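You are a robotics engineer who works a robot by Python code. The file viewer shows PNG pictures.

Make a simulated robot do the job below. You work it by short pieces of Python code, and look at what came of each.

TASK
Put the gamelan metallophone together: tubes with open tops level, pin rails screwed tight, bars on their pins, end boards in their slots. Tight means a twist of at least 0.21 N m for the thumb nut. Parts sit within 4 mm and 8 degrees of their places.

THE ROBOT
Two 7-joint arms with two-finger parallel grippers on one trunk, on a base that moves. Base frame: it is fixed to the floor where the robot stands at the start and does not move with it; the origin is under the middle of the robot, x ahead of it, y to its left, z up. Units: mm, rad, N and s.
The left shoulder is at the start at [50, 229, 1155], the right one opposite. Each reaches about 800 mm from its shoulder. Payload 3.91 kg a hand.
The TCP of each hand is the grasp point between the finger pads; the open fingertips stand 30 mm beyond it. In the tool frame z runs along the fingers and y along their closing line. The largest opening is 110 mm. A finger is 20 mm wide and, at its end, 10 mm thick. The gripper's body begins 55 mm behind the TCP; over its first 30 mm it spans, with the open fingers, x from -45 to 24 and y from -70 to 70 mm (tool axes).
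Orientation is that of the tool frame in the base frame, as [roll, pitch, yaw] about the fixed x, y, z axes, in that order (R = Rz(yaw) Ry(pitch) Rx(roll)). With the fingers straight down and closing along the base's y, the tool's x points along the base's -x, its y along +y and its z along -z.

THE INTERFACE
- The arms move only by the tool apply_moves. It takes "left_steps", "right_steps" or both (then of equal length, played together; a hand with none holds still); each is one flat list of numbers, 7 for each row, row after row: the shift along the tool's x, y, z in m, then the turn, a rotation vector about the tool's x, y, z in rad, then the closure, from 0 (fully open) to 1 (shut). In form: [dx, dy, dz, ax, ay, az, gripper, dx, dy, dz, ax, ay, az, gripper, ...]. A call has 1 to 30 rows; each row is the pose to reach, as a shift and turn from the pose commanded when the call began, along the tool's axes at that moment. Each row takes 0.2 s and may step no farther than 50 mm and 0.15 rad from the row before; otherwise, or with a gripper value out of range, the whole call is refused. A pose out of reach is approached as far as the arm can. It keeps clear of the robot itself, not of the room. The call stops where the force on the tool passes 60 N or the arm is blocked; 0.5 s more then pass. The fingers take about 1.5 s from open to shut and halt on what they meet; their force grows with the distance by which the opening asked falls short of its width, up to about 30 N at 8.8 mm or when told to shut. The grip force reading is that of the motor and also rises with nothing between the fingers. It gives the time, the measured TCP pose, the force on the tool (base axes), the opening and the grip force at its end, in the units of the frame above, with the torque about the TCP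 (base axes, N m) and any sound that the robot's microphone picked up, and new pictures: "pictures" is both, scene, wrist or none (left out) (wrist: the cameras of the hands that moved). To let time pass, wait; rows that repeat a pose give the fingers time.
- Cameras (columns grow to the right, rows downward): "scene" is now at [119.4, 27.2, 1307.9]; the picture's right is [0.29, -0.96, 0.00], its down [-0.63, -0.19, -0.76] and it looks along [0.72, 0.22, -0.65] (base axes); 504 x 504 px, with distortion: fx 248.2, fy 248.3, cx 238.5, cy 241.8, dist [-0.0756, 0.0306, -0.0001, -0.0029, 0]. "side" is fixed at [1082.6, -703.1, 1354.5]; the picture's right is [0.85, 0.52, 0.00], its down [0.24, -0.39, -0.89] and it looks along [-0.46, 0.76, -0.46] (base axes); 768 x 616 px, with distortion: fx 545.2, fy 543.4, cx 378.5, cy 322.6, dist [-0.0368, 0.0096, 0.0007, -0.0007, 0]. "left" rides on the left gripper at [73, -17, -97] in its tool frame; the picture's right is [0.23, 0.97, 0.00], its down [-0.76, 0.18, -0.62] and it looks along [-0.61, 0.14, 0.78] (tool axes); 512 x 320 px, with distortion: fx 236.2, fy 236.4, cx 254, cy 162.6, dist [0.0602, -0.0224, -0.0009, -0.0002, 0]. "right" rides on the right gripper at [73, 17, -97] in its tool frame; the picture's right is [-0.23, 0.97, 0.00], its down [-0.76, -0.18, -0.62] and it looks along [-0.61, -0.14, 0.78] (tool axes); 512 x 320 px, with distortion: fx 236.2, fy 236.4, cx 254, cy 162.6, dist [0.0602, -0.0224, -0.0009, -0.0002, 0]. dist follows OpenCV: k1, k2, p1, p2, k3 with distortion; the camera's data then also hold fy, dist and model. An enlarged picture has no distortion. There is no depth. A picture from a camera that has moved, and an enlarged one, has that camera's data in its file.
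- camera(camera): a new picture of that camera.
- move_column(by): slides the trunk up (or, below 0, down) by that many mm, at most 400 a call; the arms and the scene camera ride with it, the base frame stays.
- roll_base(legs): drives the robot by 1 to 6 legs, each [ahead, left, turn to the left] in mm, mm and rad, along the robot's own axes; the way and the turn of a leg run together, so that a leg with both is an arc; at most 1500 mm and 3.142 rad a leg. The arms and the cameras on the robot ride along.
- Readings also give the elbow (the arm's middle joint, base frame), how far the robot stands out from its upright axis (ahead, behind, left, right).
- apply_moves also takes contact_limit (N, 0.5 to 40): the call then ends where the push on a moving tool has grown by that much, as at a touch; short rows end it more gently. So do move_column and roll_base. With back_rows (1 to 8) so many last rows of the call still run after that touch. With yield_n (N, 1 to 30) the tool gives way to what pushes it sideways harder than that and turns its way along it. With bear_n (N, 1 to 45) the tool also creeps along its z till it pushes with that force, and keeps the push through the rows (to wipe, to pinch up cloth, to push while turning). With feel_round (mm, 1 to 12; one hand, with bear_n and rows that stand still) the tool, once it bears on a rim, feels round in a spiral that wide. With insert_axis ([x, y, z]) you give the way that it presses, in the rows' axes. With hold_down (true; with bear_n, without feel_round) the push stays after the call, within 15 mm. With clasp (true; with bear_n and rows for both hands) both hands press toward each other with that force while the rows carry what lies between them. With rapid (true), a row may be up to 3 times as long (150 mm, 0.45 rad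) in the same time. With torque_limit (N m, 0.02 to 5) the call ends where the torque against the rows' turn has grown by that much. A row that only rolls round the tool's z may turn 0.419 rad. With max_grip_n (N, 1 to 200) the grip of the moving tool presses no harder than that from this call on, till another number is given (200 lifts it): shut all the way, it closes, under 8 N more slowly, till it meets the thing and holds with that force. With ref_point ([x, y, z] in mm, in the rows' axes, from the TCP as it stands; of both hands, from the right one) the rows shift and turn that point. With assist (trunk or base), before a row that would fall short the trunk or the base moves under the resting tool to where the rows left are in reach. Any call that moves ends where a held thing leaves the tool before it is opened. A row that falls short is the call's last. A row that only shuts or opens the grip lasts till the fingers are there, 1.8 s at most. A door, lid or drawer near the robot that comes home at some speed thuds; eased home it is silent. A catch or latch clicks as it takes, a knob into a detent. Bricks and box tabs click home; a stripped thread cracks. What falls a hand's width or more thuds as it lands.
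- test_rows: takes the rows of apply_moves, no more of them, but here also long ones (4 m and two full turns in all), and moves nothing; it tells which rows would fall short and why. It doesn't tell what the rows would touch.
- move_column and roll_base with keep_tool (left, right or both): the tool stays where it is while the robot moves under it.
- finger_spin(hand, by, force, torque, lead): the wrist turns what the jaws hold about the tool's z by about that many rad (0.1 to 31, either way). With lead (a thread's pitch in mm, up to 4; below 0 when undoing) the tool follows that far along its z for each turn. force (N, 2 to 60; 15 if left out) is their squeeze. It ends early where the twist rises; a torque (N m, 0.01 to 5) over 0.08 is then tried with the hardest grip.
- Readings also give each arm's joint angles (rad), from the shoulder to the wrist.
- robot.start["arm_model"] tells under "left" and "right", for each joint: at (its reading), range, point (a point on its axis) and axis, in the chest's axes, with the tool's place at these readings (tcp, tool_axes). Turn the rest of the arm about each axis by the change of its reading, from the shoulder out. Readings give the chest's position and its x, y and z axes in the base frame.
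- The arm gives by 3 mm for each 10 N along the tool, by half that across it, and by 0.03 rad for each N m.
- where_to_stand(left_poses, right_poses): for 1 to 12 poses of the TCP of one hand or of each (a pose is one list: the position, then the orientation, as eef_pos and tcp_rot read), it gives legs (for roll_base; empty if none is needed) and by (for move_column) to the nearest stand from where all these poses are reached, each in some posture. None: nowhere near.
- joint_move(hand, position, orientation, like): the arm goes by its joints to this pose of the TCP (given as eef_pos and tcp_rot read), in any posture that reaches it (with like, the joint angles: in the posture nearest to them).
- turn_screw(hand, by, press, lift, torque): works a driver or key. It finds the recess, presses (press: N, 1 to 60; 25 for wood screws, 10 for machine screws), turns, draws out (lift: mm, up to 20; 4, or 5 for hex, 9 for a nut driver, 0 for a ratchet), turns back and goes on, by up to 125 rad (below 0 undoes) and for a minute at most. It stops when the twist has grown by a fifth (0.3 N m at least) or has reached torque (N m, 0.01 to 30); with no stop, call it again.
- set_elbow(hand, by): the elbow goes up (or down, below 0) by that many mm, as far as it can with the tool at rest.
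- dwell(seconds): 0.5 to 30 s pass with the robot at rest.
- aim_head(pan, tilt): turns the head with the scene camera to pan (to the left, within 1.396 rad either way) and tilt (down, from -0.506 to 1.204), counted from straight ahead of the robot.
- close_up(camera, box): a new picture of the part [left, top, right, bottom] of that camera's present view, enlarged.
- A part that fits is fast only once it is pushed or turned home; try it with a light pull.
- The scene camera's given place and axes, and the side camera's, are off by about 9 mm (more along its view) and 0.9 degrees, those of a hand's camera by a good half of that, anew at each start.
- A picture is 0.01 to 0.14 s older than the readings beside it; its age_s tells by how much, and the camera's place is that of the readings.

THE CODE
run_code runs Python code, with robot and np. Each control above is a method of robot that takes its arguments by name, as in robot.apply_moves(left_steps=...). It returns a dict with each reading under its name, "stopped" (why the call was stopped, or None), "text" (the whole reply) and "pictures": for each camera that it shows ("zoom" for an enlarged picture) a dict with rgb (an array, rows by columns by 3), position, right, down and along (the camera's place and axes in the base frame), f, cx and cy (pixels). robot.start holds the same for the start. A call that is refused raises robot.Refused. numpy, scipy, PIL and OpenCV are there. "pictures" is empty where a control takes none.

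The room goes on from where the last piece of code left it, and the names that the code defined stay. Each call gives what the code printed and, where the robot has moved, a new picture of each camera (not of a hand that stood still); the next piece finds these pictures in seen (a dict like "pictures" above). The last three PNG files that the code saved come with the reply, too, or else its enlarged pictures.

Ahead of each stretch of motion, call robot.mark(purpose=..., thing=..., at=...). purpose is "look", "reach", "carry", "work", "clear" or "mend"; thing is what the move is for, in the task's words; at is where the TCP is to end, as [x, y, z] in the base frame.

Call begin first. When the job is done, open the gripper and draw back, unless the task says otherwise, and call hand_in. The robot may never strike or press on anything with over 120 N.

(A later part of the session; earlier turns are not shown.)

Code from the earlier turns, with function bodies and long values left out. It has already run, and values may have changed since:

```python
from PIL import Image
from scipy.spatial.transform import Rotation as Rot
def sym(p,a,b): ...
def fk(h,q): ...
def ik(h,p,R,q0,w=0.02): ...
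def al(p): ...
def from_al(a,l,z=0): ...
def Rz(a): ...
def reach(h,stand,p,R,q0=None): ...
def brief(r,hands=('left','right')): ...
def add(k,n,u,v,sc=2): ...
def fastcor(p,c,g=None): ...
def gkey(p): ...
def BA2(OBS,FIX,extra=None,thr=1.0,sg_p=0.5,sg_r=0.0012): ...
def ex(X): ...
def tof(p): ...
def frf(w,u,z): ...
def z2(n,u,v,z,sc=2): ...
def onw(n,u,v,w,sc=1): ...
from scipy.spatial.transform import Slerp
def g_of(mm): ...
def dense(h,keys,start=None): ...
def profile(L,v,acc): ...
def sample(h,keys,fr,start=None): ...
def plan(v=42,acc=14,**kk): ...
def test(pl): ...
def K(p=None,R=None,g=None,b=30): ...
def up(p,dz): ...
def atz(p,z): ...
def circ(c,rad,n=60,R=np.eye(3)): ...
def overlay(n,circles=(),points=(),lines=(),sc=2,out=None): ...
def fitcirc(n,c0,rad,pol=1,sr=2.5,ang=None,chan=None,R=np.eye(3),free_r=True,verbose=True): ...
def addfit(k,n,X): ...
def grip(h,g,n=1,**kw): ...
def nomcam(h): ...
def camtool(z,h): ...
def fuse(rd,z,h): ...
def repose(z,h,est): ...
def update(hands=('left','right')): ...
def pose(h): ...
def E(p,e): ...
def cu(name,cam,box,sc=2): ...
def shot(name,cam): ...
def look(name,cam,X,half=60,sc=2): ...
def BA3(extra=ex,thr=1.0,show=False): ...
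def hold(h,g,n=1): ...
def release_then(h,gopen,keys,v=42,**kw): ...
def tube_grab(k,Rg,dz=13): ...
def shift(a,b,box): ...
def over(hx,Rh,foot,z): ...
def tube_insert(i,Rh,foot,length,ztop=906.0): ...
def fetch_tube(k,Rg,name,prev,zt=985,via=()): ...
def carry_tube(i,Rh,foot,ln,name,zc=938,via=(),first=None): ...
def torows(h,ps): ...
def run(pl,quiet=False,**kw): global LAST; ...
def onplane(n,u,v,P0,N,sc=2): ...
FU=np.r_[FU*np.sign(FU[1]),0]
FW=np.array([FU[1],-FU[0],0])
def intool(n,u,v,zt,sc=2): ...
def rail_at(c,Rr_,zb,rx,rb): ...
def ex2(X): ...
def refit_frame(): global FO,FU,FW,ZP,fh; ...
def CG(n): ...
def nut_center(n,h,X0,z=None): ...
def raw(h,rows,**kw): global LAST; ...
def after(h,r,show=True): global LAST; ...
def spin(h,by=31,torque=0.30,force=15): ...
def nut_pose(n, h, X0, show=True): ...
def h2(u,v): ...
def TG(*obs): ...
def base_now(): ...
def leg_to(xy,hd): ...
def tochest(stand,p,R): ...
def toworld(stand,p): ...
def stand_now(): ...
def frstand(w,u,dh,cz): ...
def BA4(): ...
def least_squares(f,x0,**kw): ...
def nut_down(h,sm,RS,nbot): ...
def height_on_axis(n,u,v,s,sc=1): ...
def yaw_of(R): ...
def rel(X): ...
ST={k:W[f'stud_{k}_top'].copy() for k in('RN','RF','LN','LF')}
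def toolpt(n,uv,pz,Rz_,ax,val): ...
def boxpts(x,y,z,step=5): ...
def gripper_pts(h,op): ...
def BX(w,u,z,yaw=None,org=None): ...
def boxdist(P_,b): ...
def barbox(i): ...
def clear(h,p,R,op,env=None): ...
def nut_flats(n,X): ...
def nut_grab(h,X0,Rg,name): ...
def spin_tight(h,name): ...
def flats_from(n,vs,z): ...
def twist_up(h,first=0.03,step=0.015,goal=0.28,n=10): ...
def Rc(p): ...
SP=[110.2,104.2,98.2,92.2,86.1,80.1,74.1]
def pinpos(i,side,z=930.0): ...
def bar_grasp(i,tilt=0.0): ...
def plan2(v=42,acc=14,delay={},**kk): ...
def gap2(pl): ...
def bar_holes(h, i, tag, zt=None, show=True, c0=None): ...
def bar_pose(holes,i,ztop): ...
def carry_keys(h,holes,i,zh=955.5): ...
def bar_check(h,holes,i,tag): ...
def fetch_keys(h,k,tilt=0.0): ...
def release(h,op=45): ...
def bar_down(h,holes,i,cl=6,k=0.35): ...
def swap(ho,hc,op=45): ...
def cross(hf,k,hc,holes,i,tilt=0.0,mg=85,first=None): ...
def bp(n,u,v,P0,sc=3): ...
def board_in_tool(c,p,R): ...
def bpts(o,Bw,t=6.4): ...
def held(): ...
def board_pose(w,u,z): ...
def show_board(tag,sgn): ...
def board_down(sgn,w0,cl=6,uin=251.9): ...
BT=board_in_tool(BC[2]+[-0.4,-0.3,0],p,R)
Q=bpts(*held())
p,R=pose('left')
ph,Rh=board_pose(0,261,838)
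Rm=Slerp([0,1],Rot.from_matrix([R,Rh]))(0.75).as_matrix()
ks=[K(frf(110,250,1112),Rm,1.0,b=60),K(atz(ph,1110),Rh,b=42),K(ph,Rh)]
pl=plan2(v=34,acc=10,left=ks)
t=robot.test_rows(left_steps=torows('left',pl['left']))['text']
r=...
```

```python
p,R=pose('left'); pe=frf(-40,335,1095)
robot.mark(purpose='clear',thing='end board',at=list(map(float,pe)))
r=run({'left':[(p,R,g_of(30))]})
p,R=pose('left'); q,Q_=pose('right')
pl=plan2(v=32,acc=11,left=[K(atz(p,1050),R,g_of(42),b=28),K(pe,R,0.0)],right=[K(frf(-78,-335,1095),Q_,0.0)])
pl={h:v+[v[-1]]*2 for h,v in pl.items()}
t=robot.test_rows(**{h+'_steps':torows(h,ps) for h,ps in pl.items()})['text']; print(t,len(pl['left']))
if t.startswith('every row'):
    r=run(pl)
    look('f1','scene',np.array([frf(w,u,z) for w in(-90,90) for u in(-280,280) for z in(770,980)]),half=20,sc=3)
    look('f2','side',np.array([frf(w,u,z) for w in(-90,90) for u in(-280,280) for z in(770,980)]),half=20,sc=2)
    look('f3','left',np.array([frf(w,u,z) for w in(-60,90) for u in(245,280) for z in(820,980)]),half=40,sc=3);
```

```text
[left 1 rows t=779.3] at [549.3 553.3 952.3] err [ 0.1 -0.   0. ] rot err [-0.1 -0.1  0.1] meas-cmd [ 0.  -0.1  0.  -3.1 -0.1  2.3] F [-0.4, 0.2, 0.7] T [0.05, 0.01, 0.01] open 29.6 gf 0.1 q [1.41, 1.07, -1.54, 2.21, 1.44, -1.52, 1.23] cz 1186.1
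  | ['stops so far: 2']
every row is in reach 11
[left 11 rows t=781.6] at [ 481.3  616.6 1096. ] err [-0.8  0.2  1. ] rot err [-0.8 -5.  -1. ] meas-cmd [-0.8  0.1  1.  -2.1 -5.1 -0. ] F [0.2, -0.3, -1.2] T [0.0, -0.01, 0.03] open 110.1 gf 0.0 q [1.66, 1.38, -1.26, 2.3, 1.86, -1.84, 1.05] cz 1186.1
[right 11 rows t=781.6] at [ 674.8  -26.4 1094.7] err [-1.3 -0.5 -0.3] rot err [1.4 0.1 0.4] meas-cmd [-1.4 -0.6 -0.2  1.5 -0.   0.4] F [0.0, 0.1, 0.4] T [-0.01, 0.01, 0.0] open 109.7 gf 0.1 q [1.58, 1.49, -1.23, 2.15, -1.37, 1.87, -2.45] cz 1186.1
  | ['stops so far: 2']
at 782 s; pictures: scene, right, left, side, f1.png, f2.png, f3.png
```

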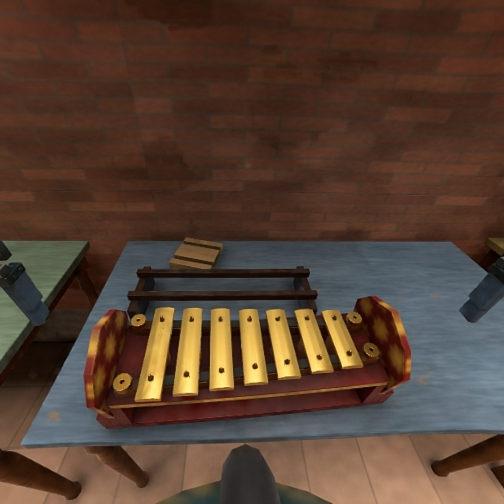

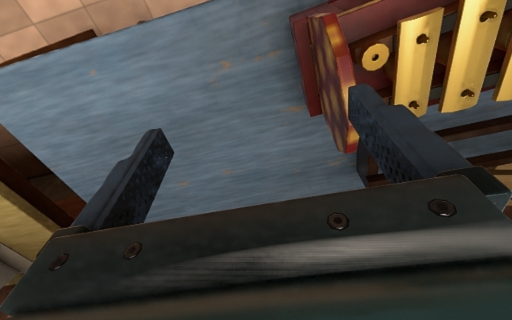

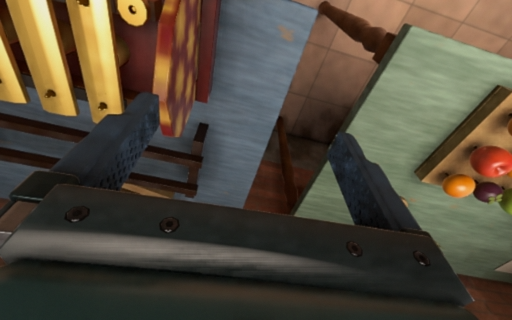

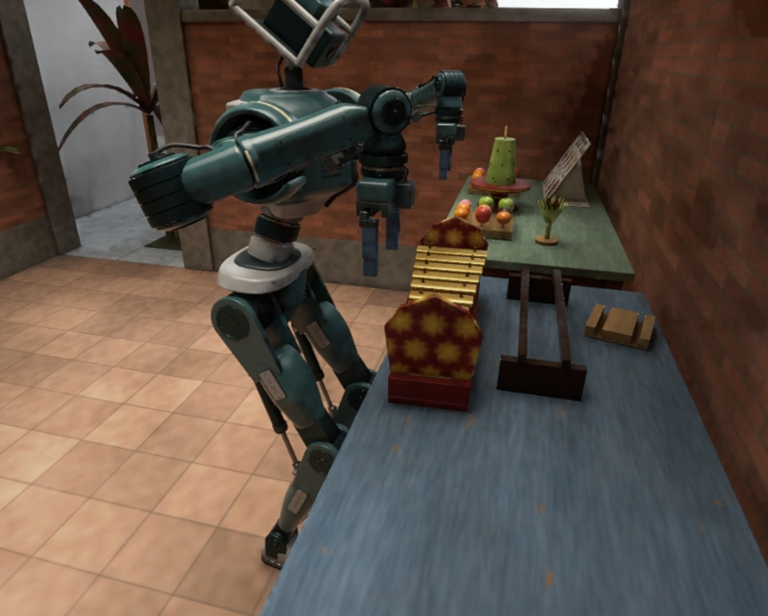

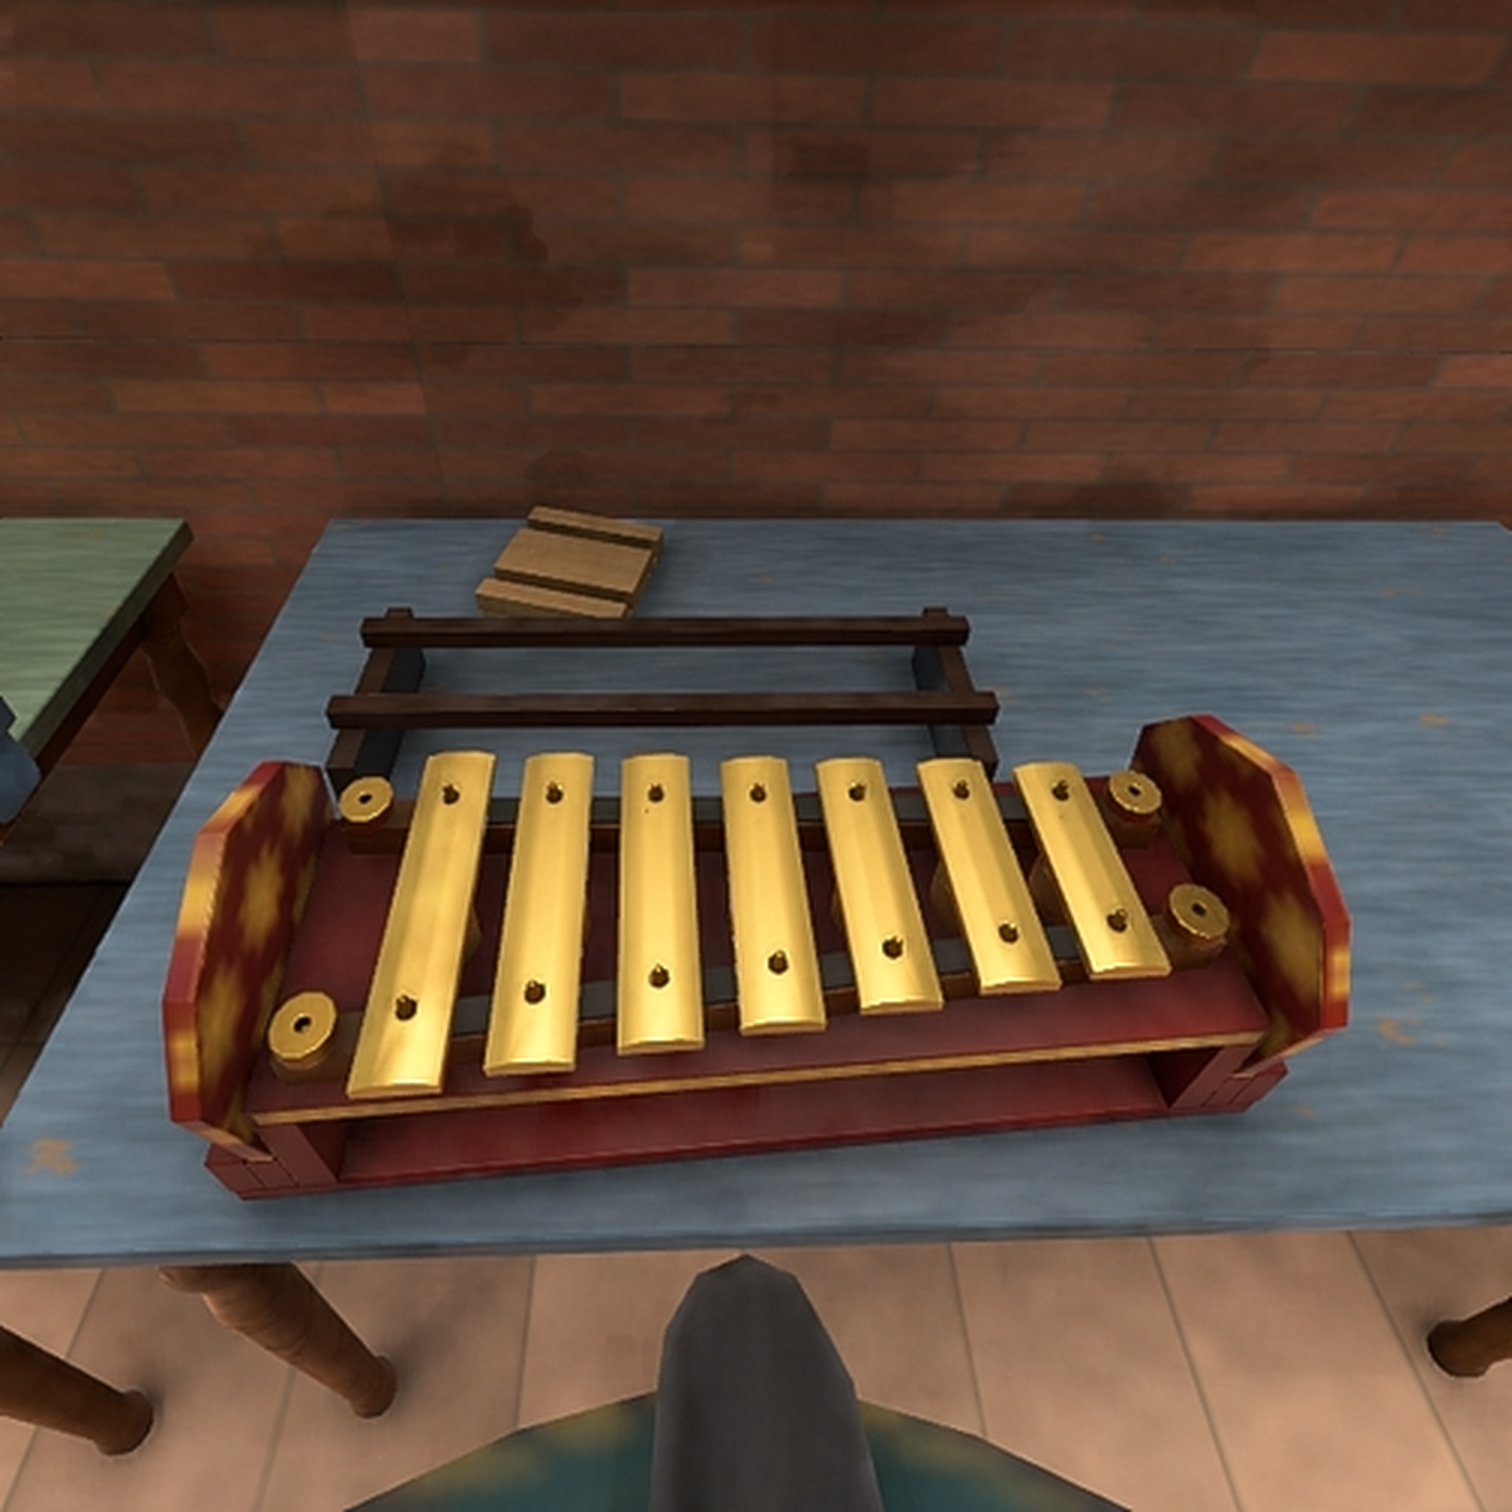

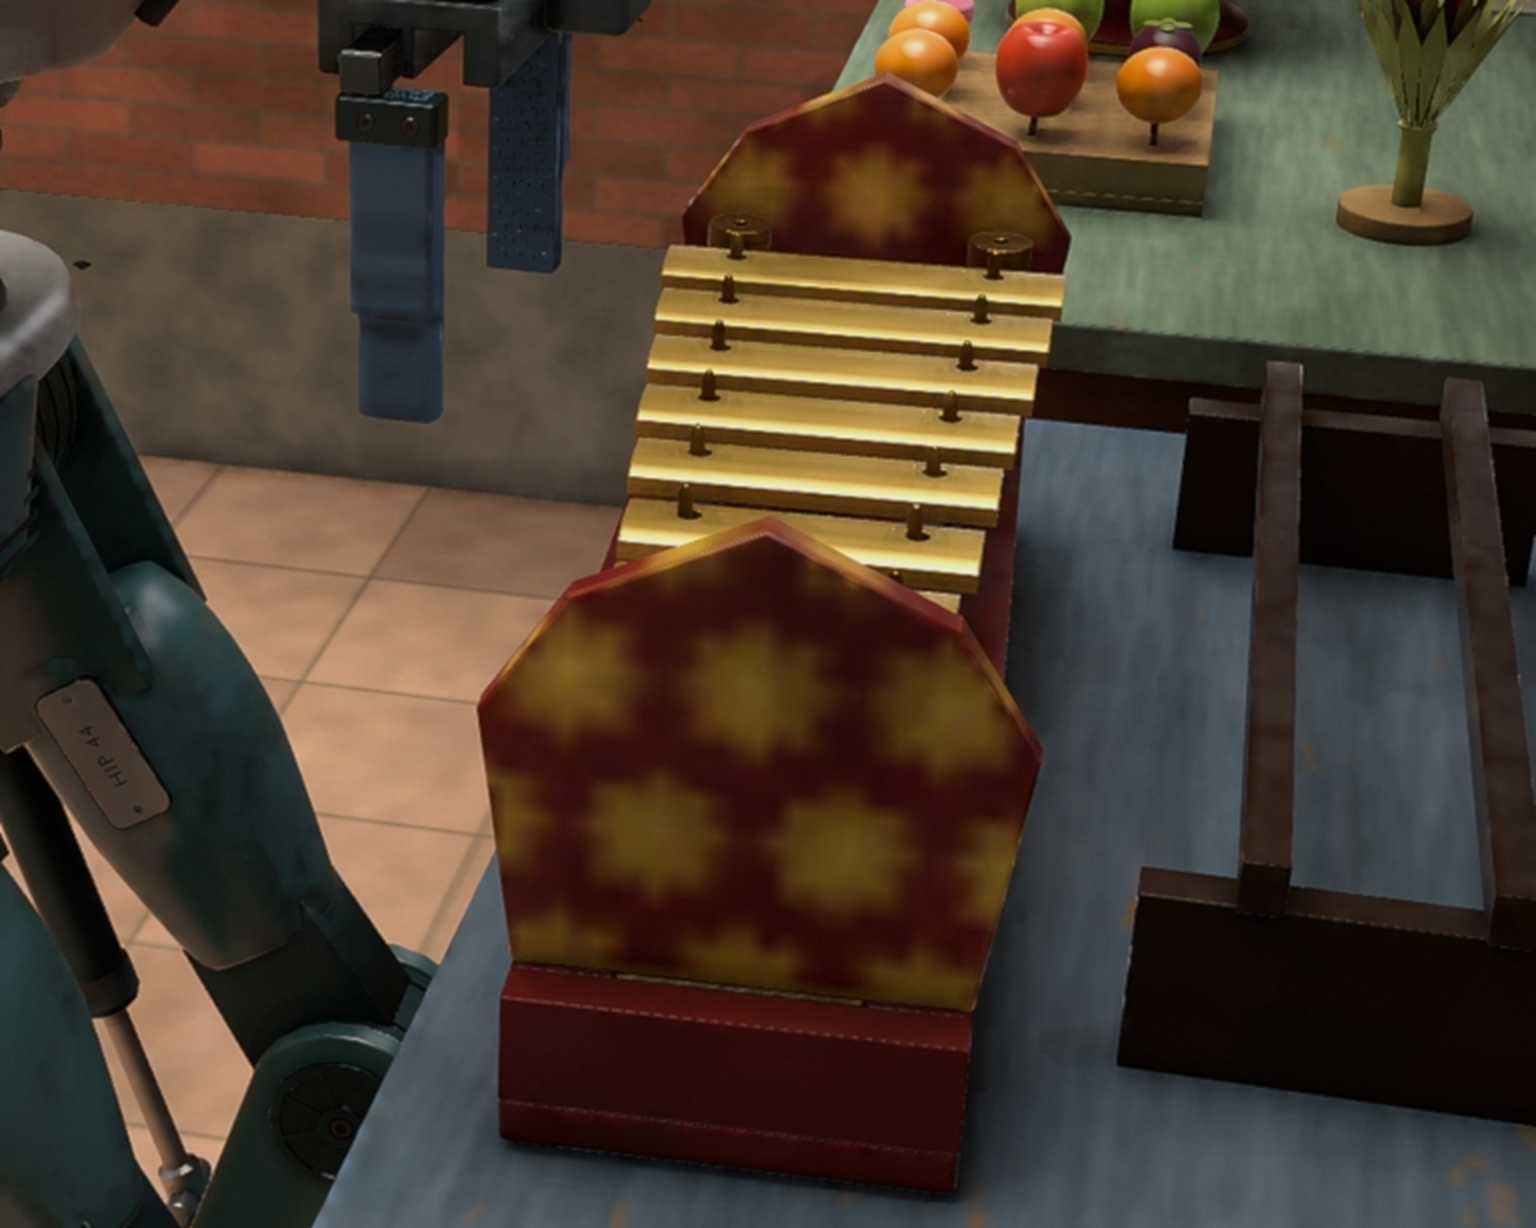

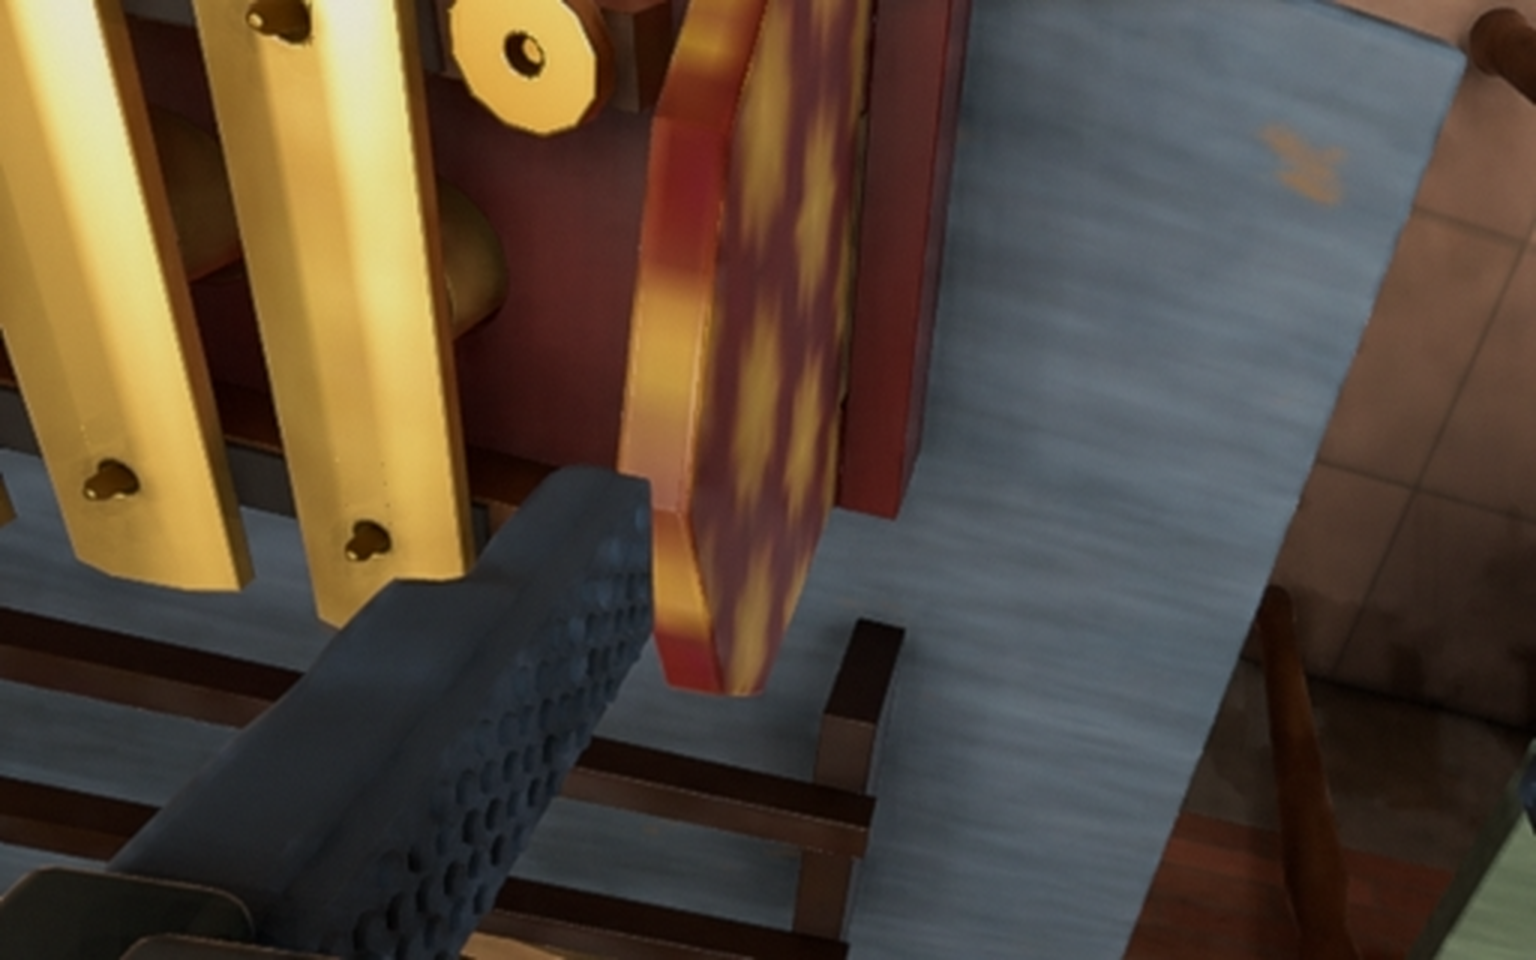

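```python
Bw=np.array([FW,FU,[0,0,1.]]).T
nom=[x for sg in(1,-1) for k,x in bpts(frf(0,sg*252.6,781.8),Bw).items() if not k.startswith('t')]
barc=[frf(sw*SP[i-1]*1.56/2,168-56*(i-1)+su*19,908.5) for i in range(1,8) for sw in(-1,) for su in(-1,1)]
nuts=[atz(x,921.6) for x in ST.values()]
holes=[frf(sw*SP[i-1]/2,168-56*(i-1),920.6) for i in range(1,8) for sw in(-1,1)]
look('g1','scene',np.array([frf(w,u,z) for w in(-88,88) for u in(0,262) for z in(820,980)]),half=15,sc=0); overlay('g1',points=nom+nuts,circles=[(x,4.5) for x in holes],sc=3)
look('g2','scene',np.array([frf(w,u,z) for w in(-88,88) for u in(0,-262) for z in(820,980)]),half=15,sc=0); overlay('g2',points=nom+nuts,circles=[(x,4.5) for x in holes],sc=3)
a=np.asarray(robot.start['pictures']['side']['rgb']).astype(np.uint8); b=np.asarray(shot('endside','side')['rgb']).astype(np.uint8)
Image.fromarray(np.hstack([a[100:470,360:720],b[100:470,360:720]])).resize((1800,925),Image.LANCZOS).save('cmp.png')
```

```text
at 782 s; pictures: g1.png, g2.png, cmp.png
```

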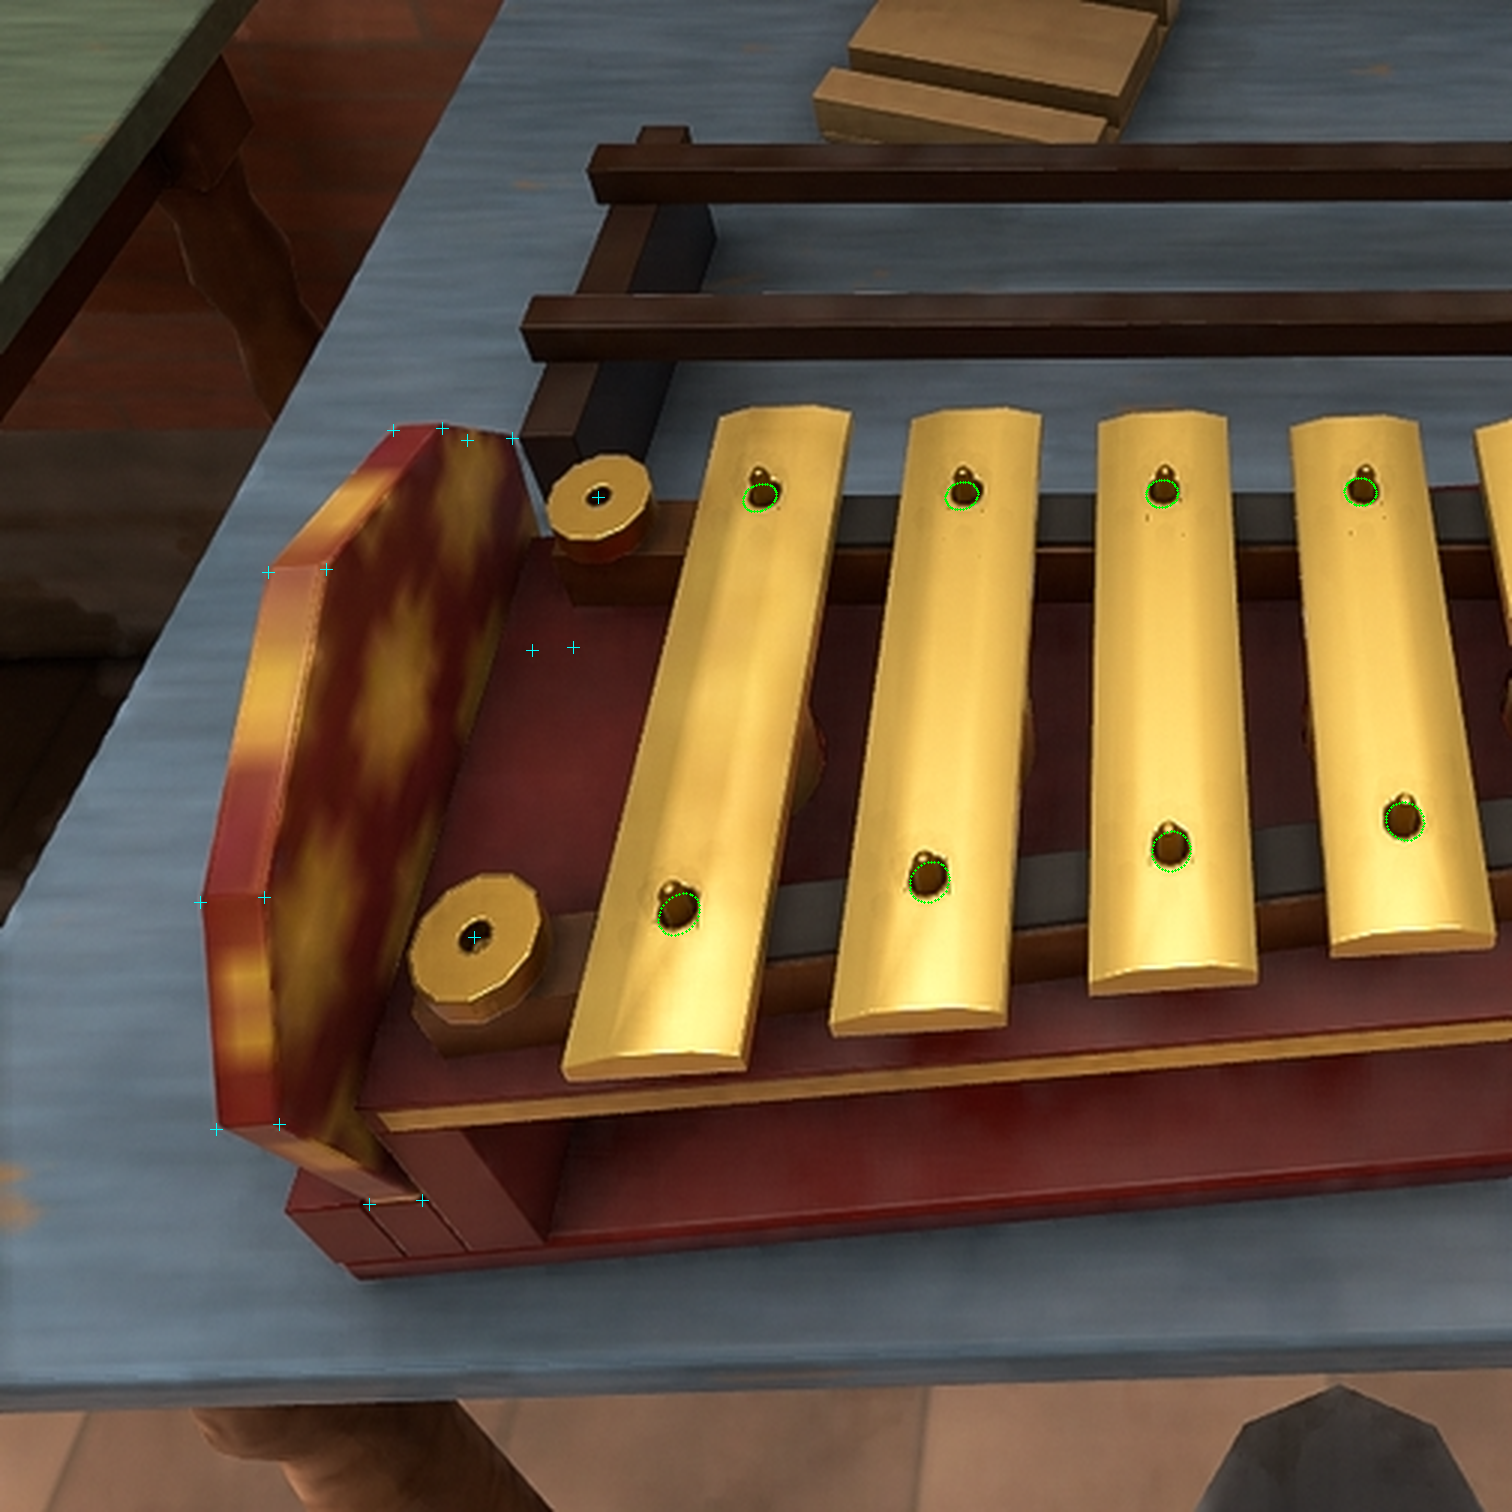

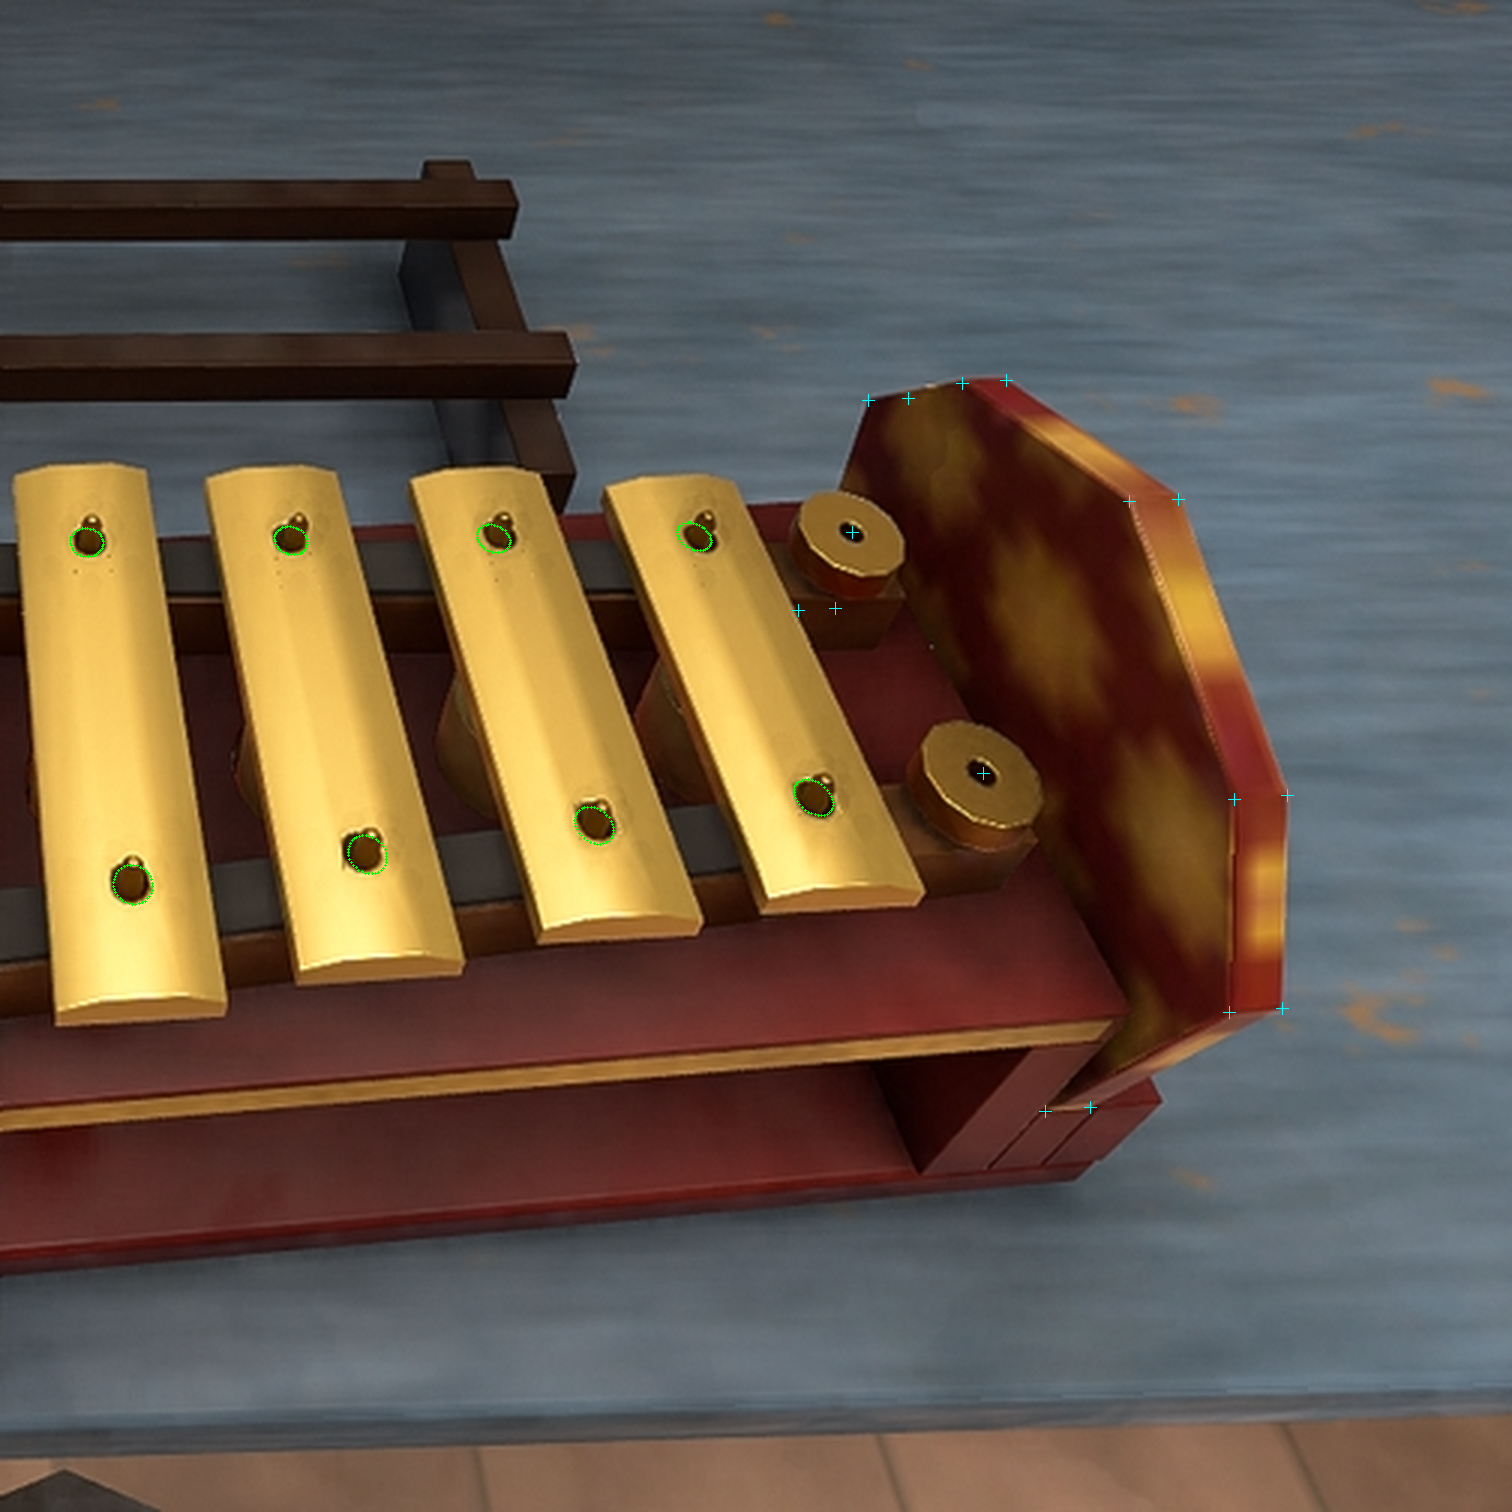

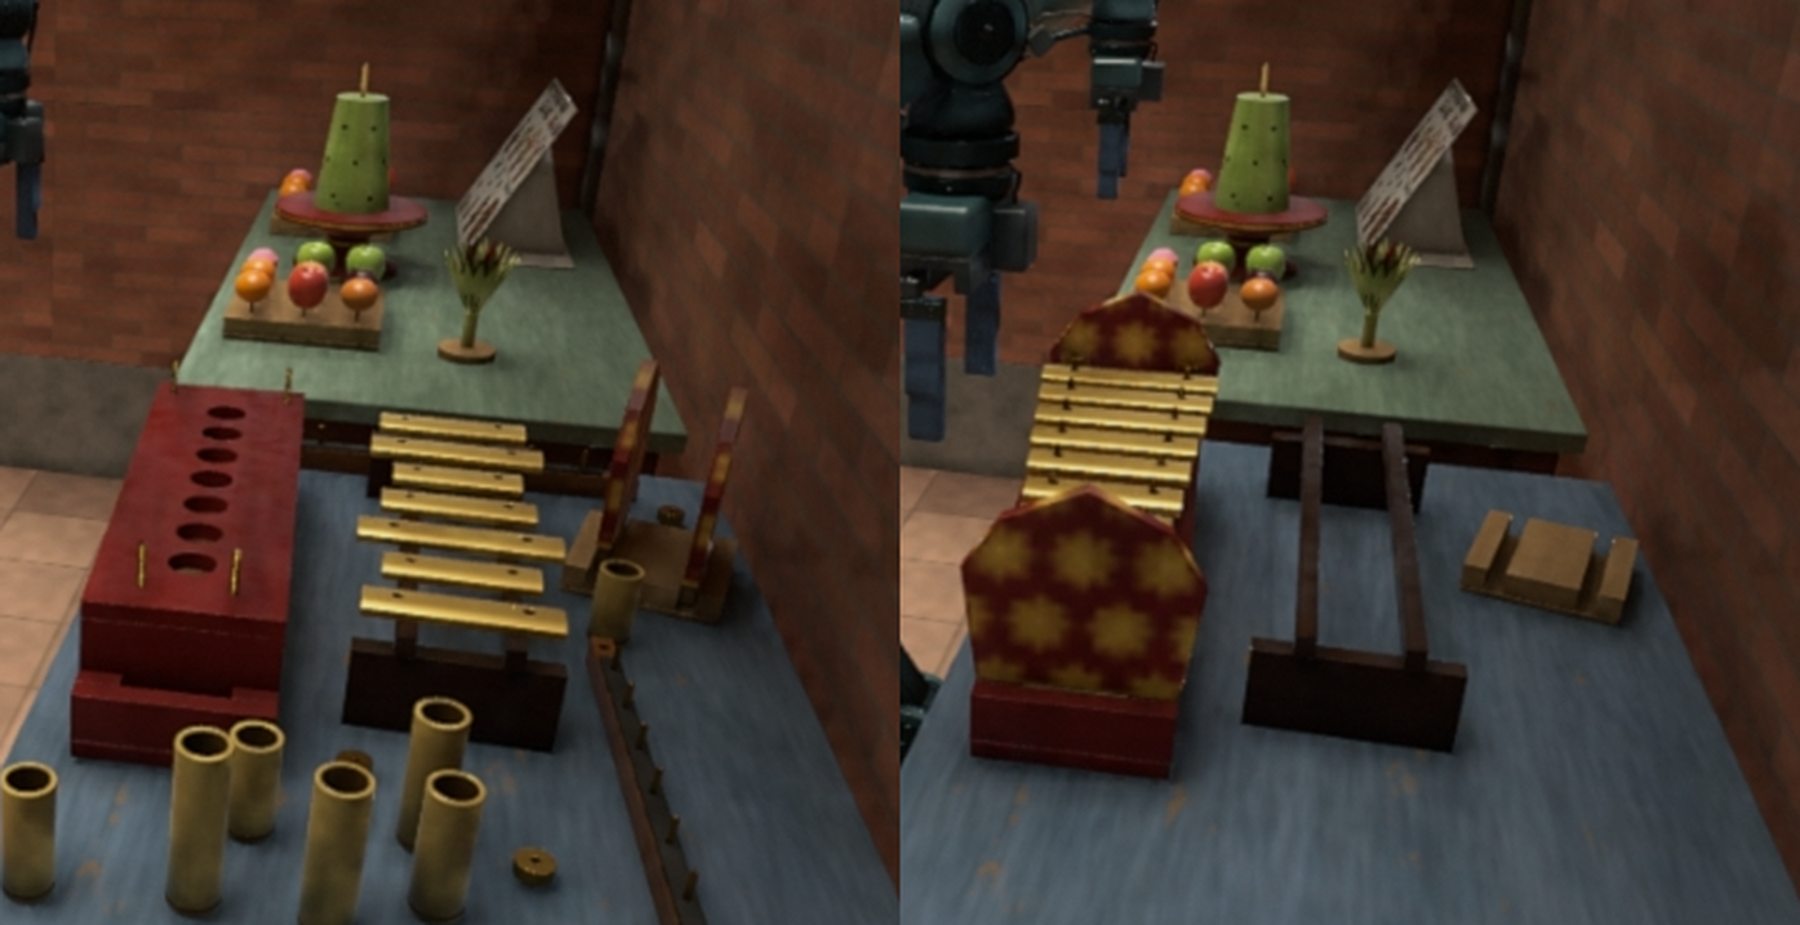

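Request:
hand_in()

```text
Handed in.
```

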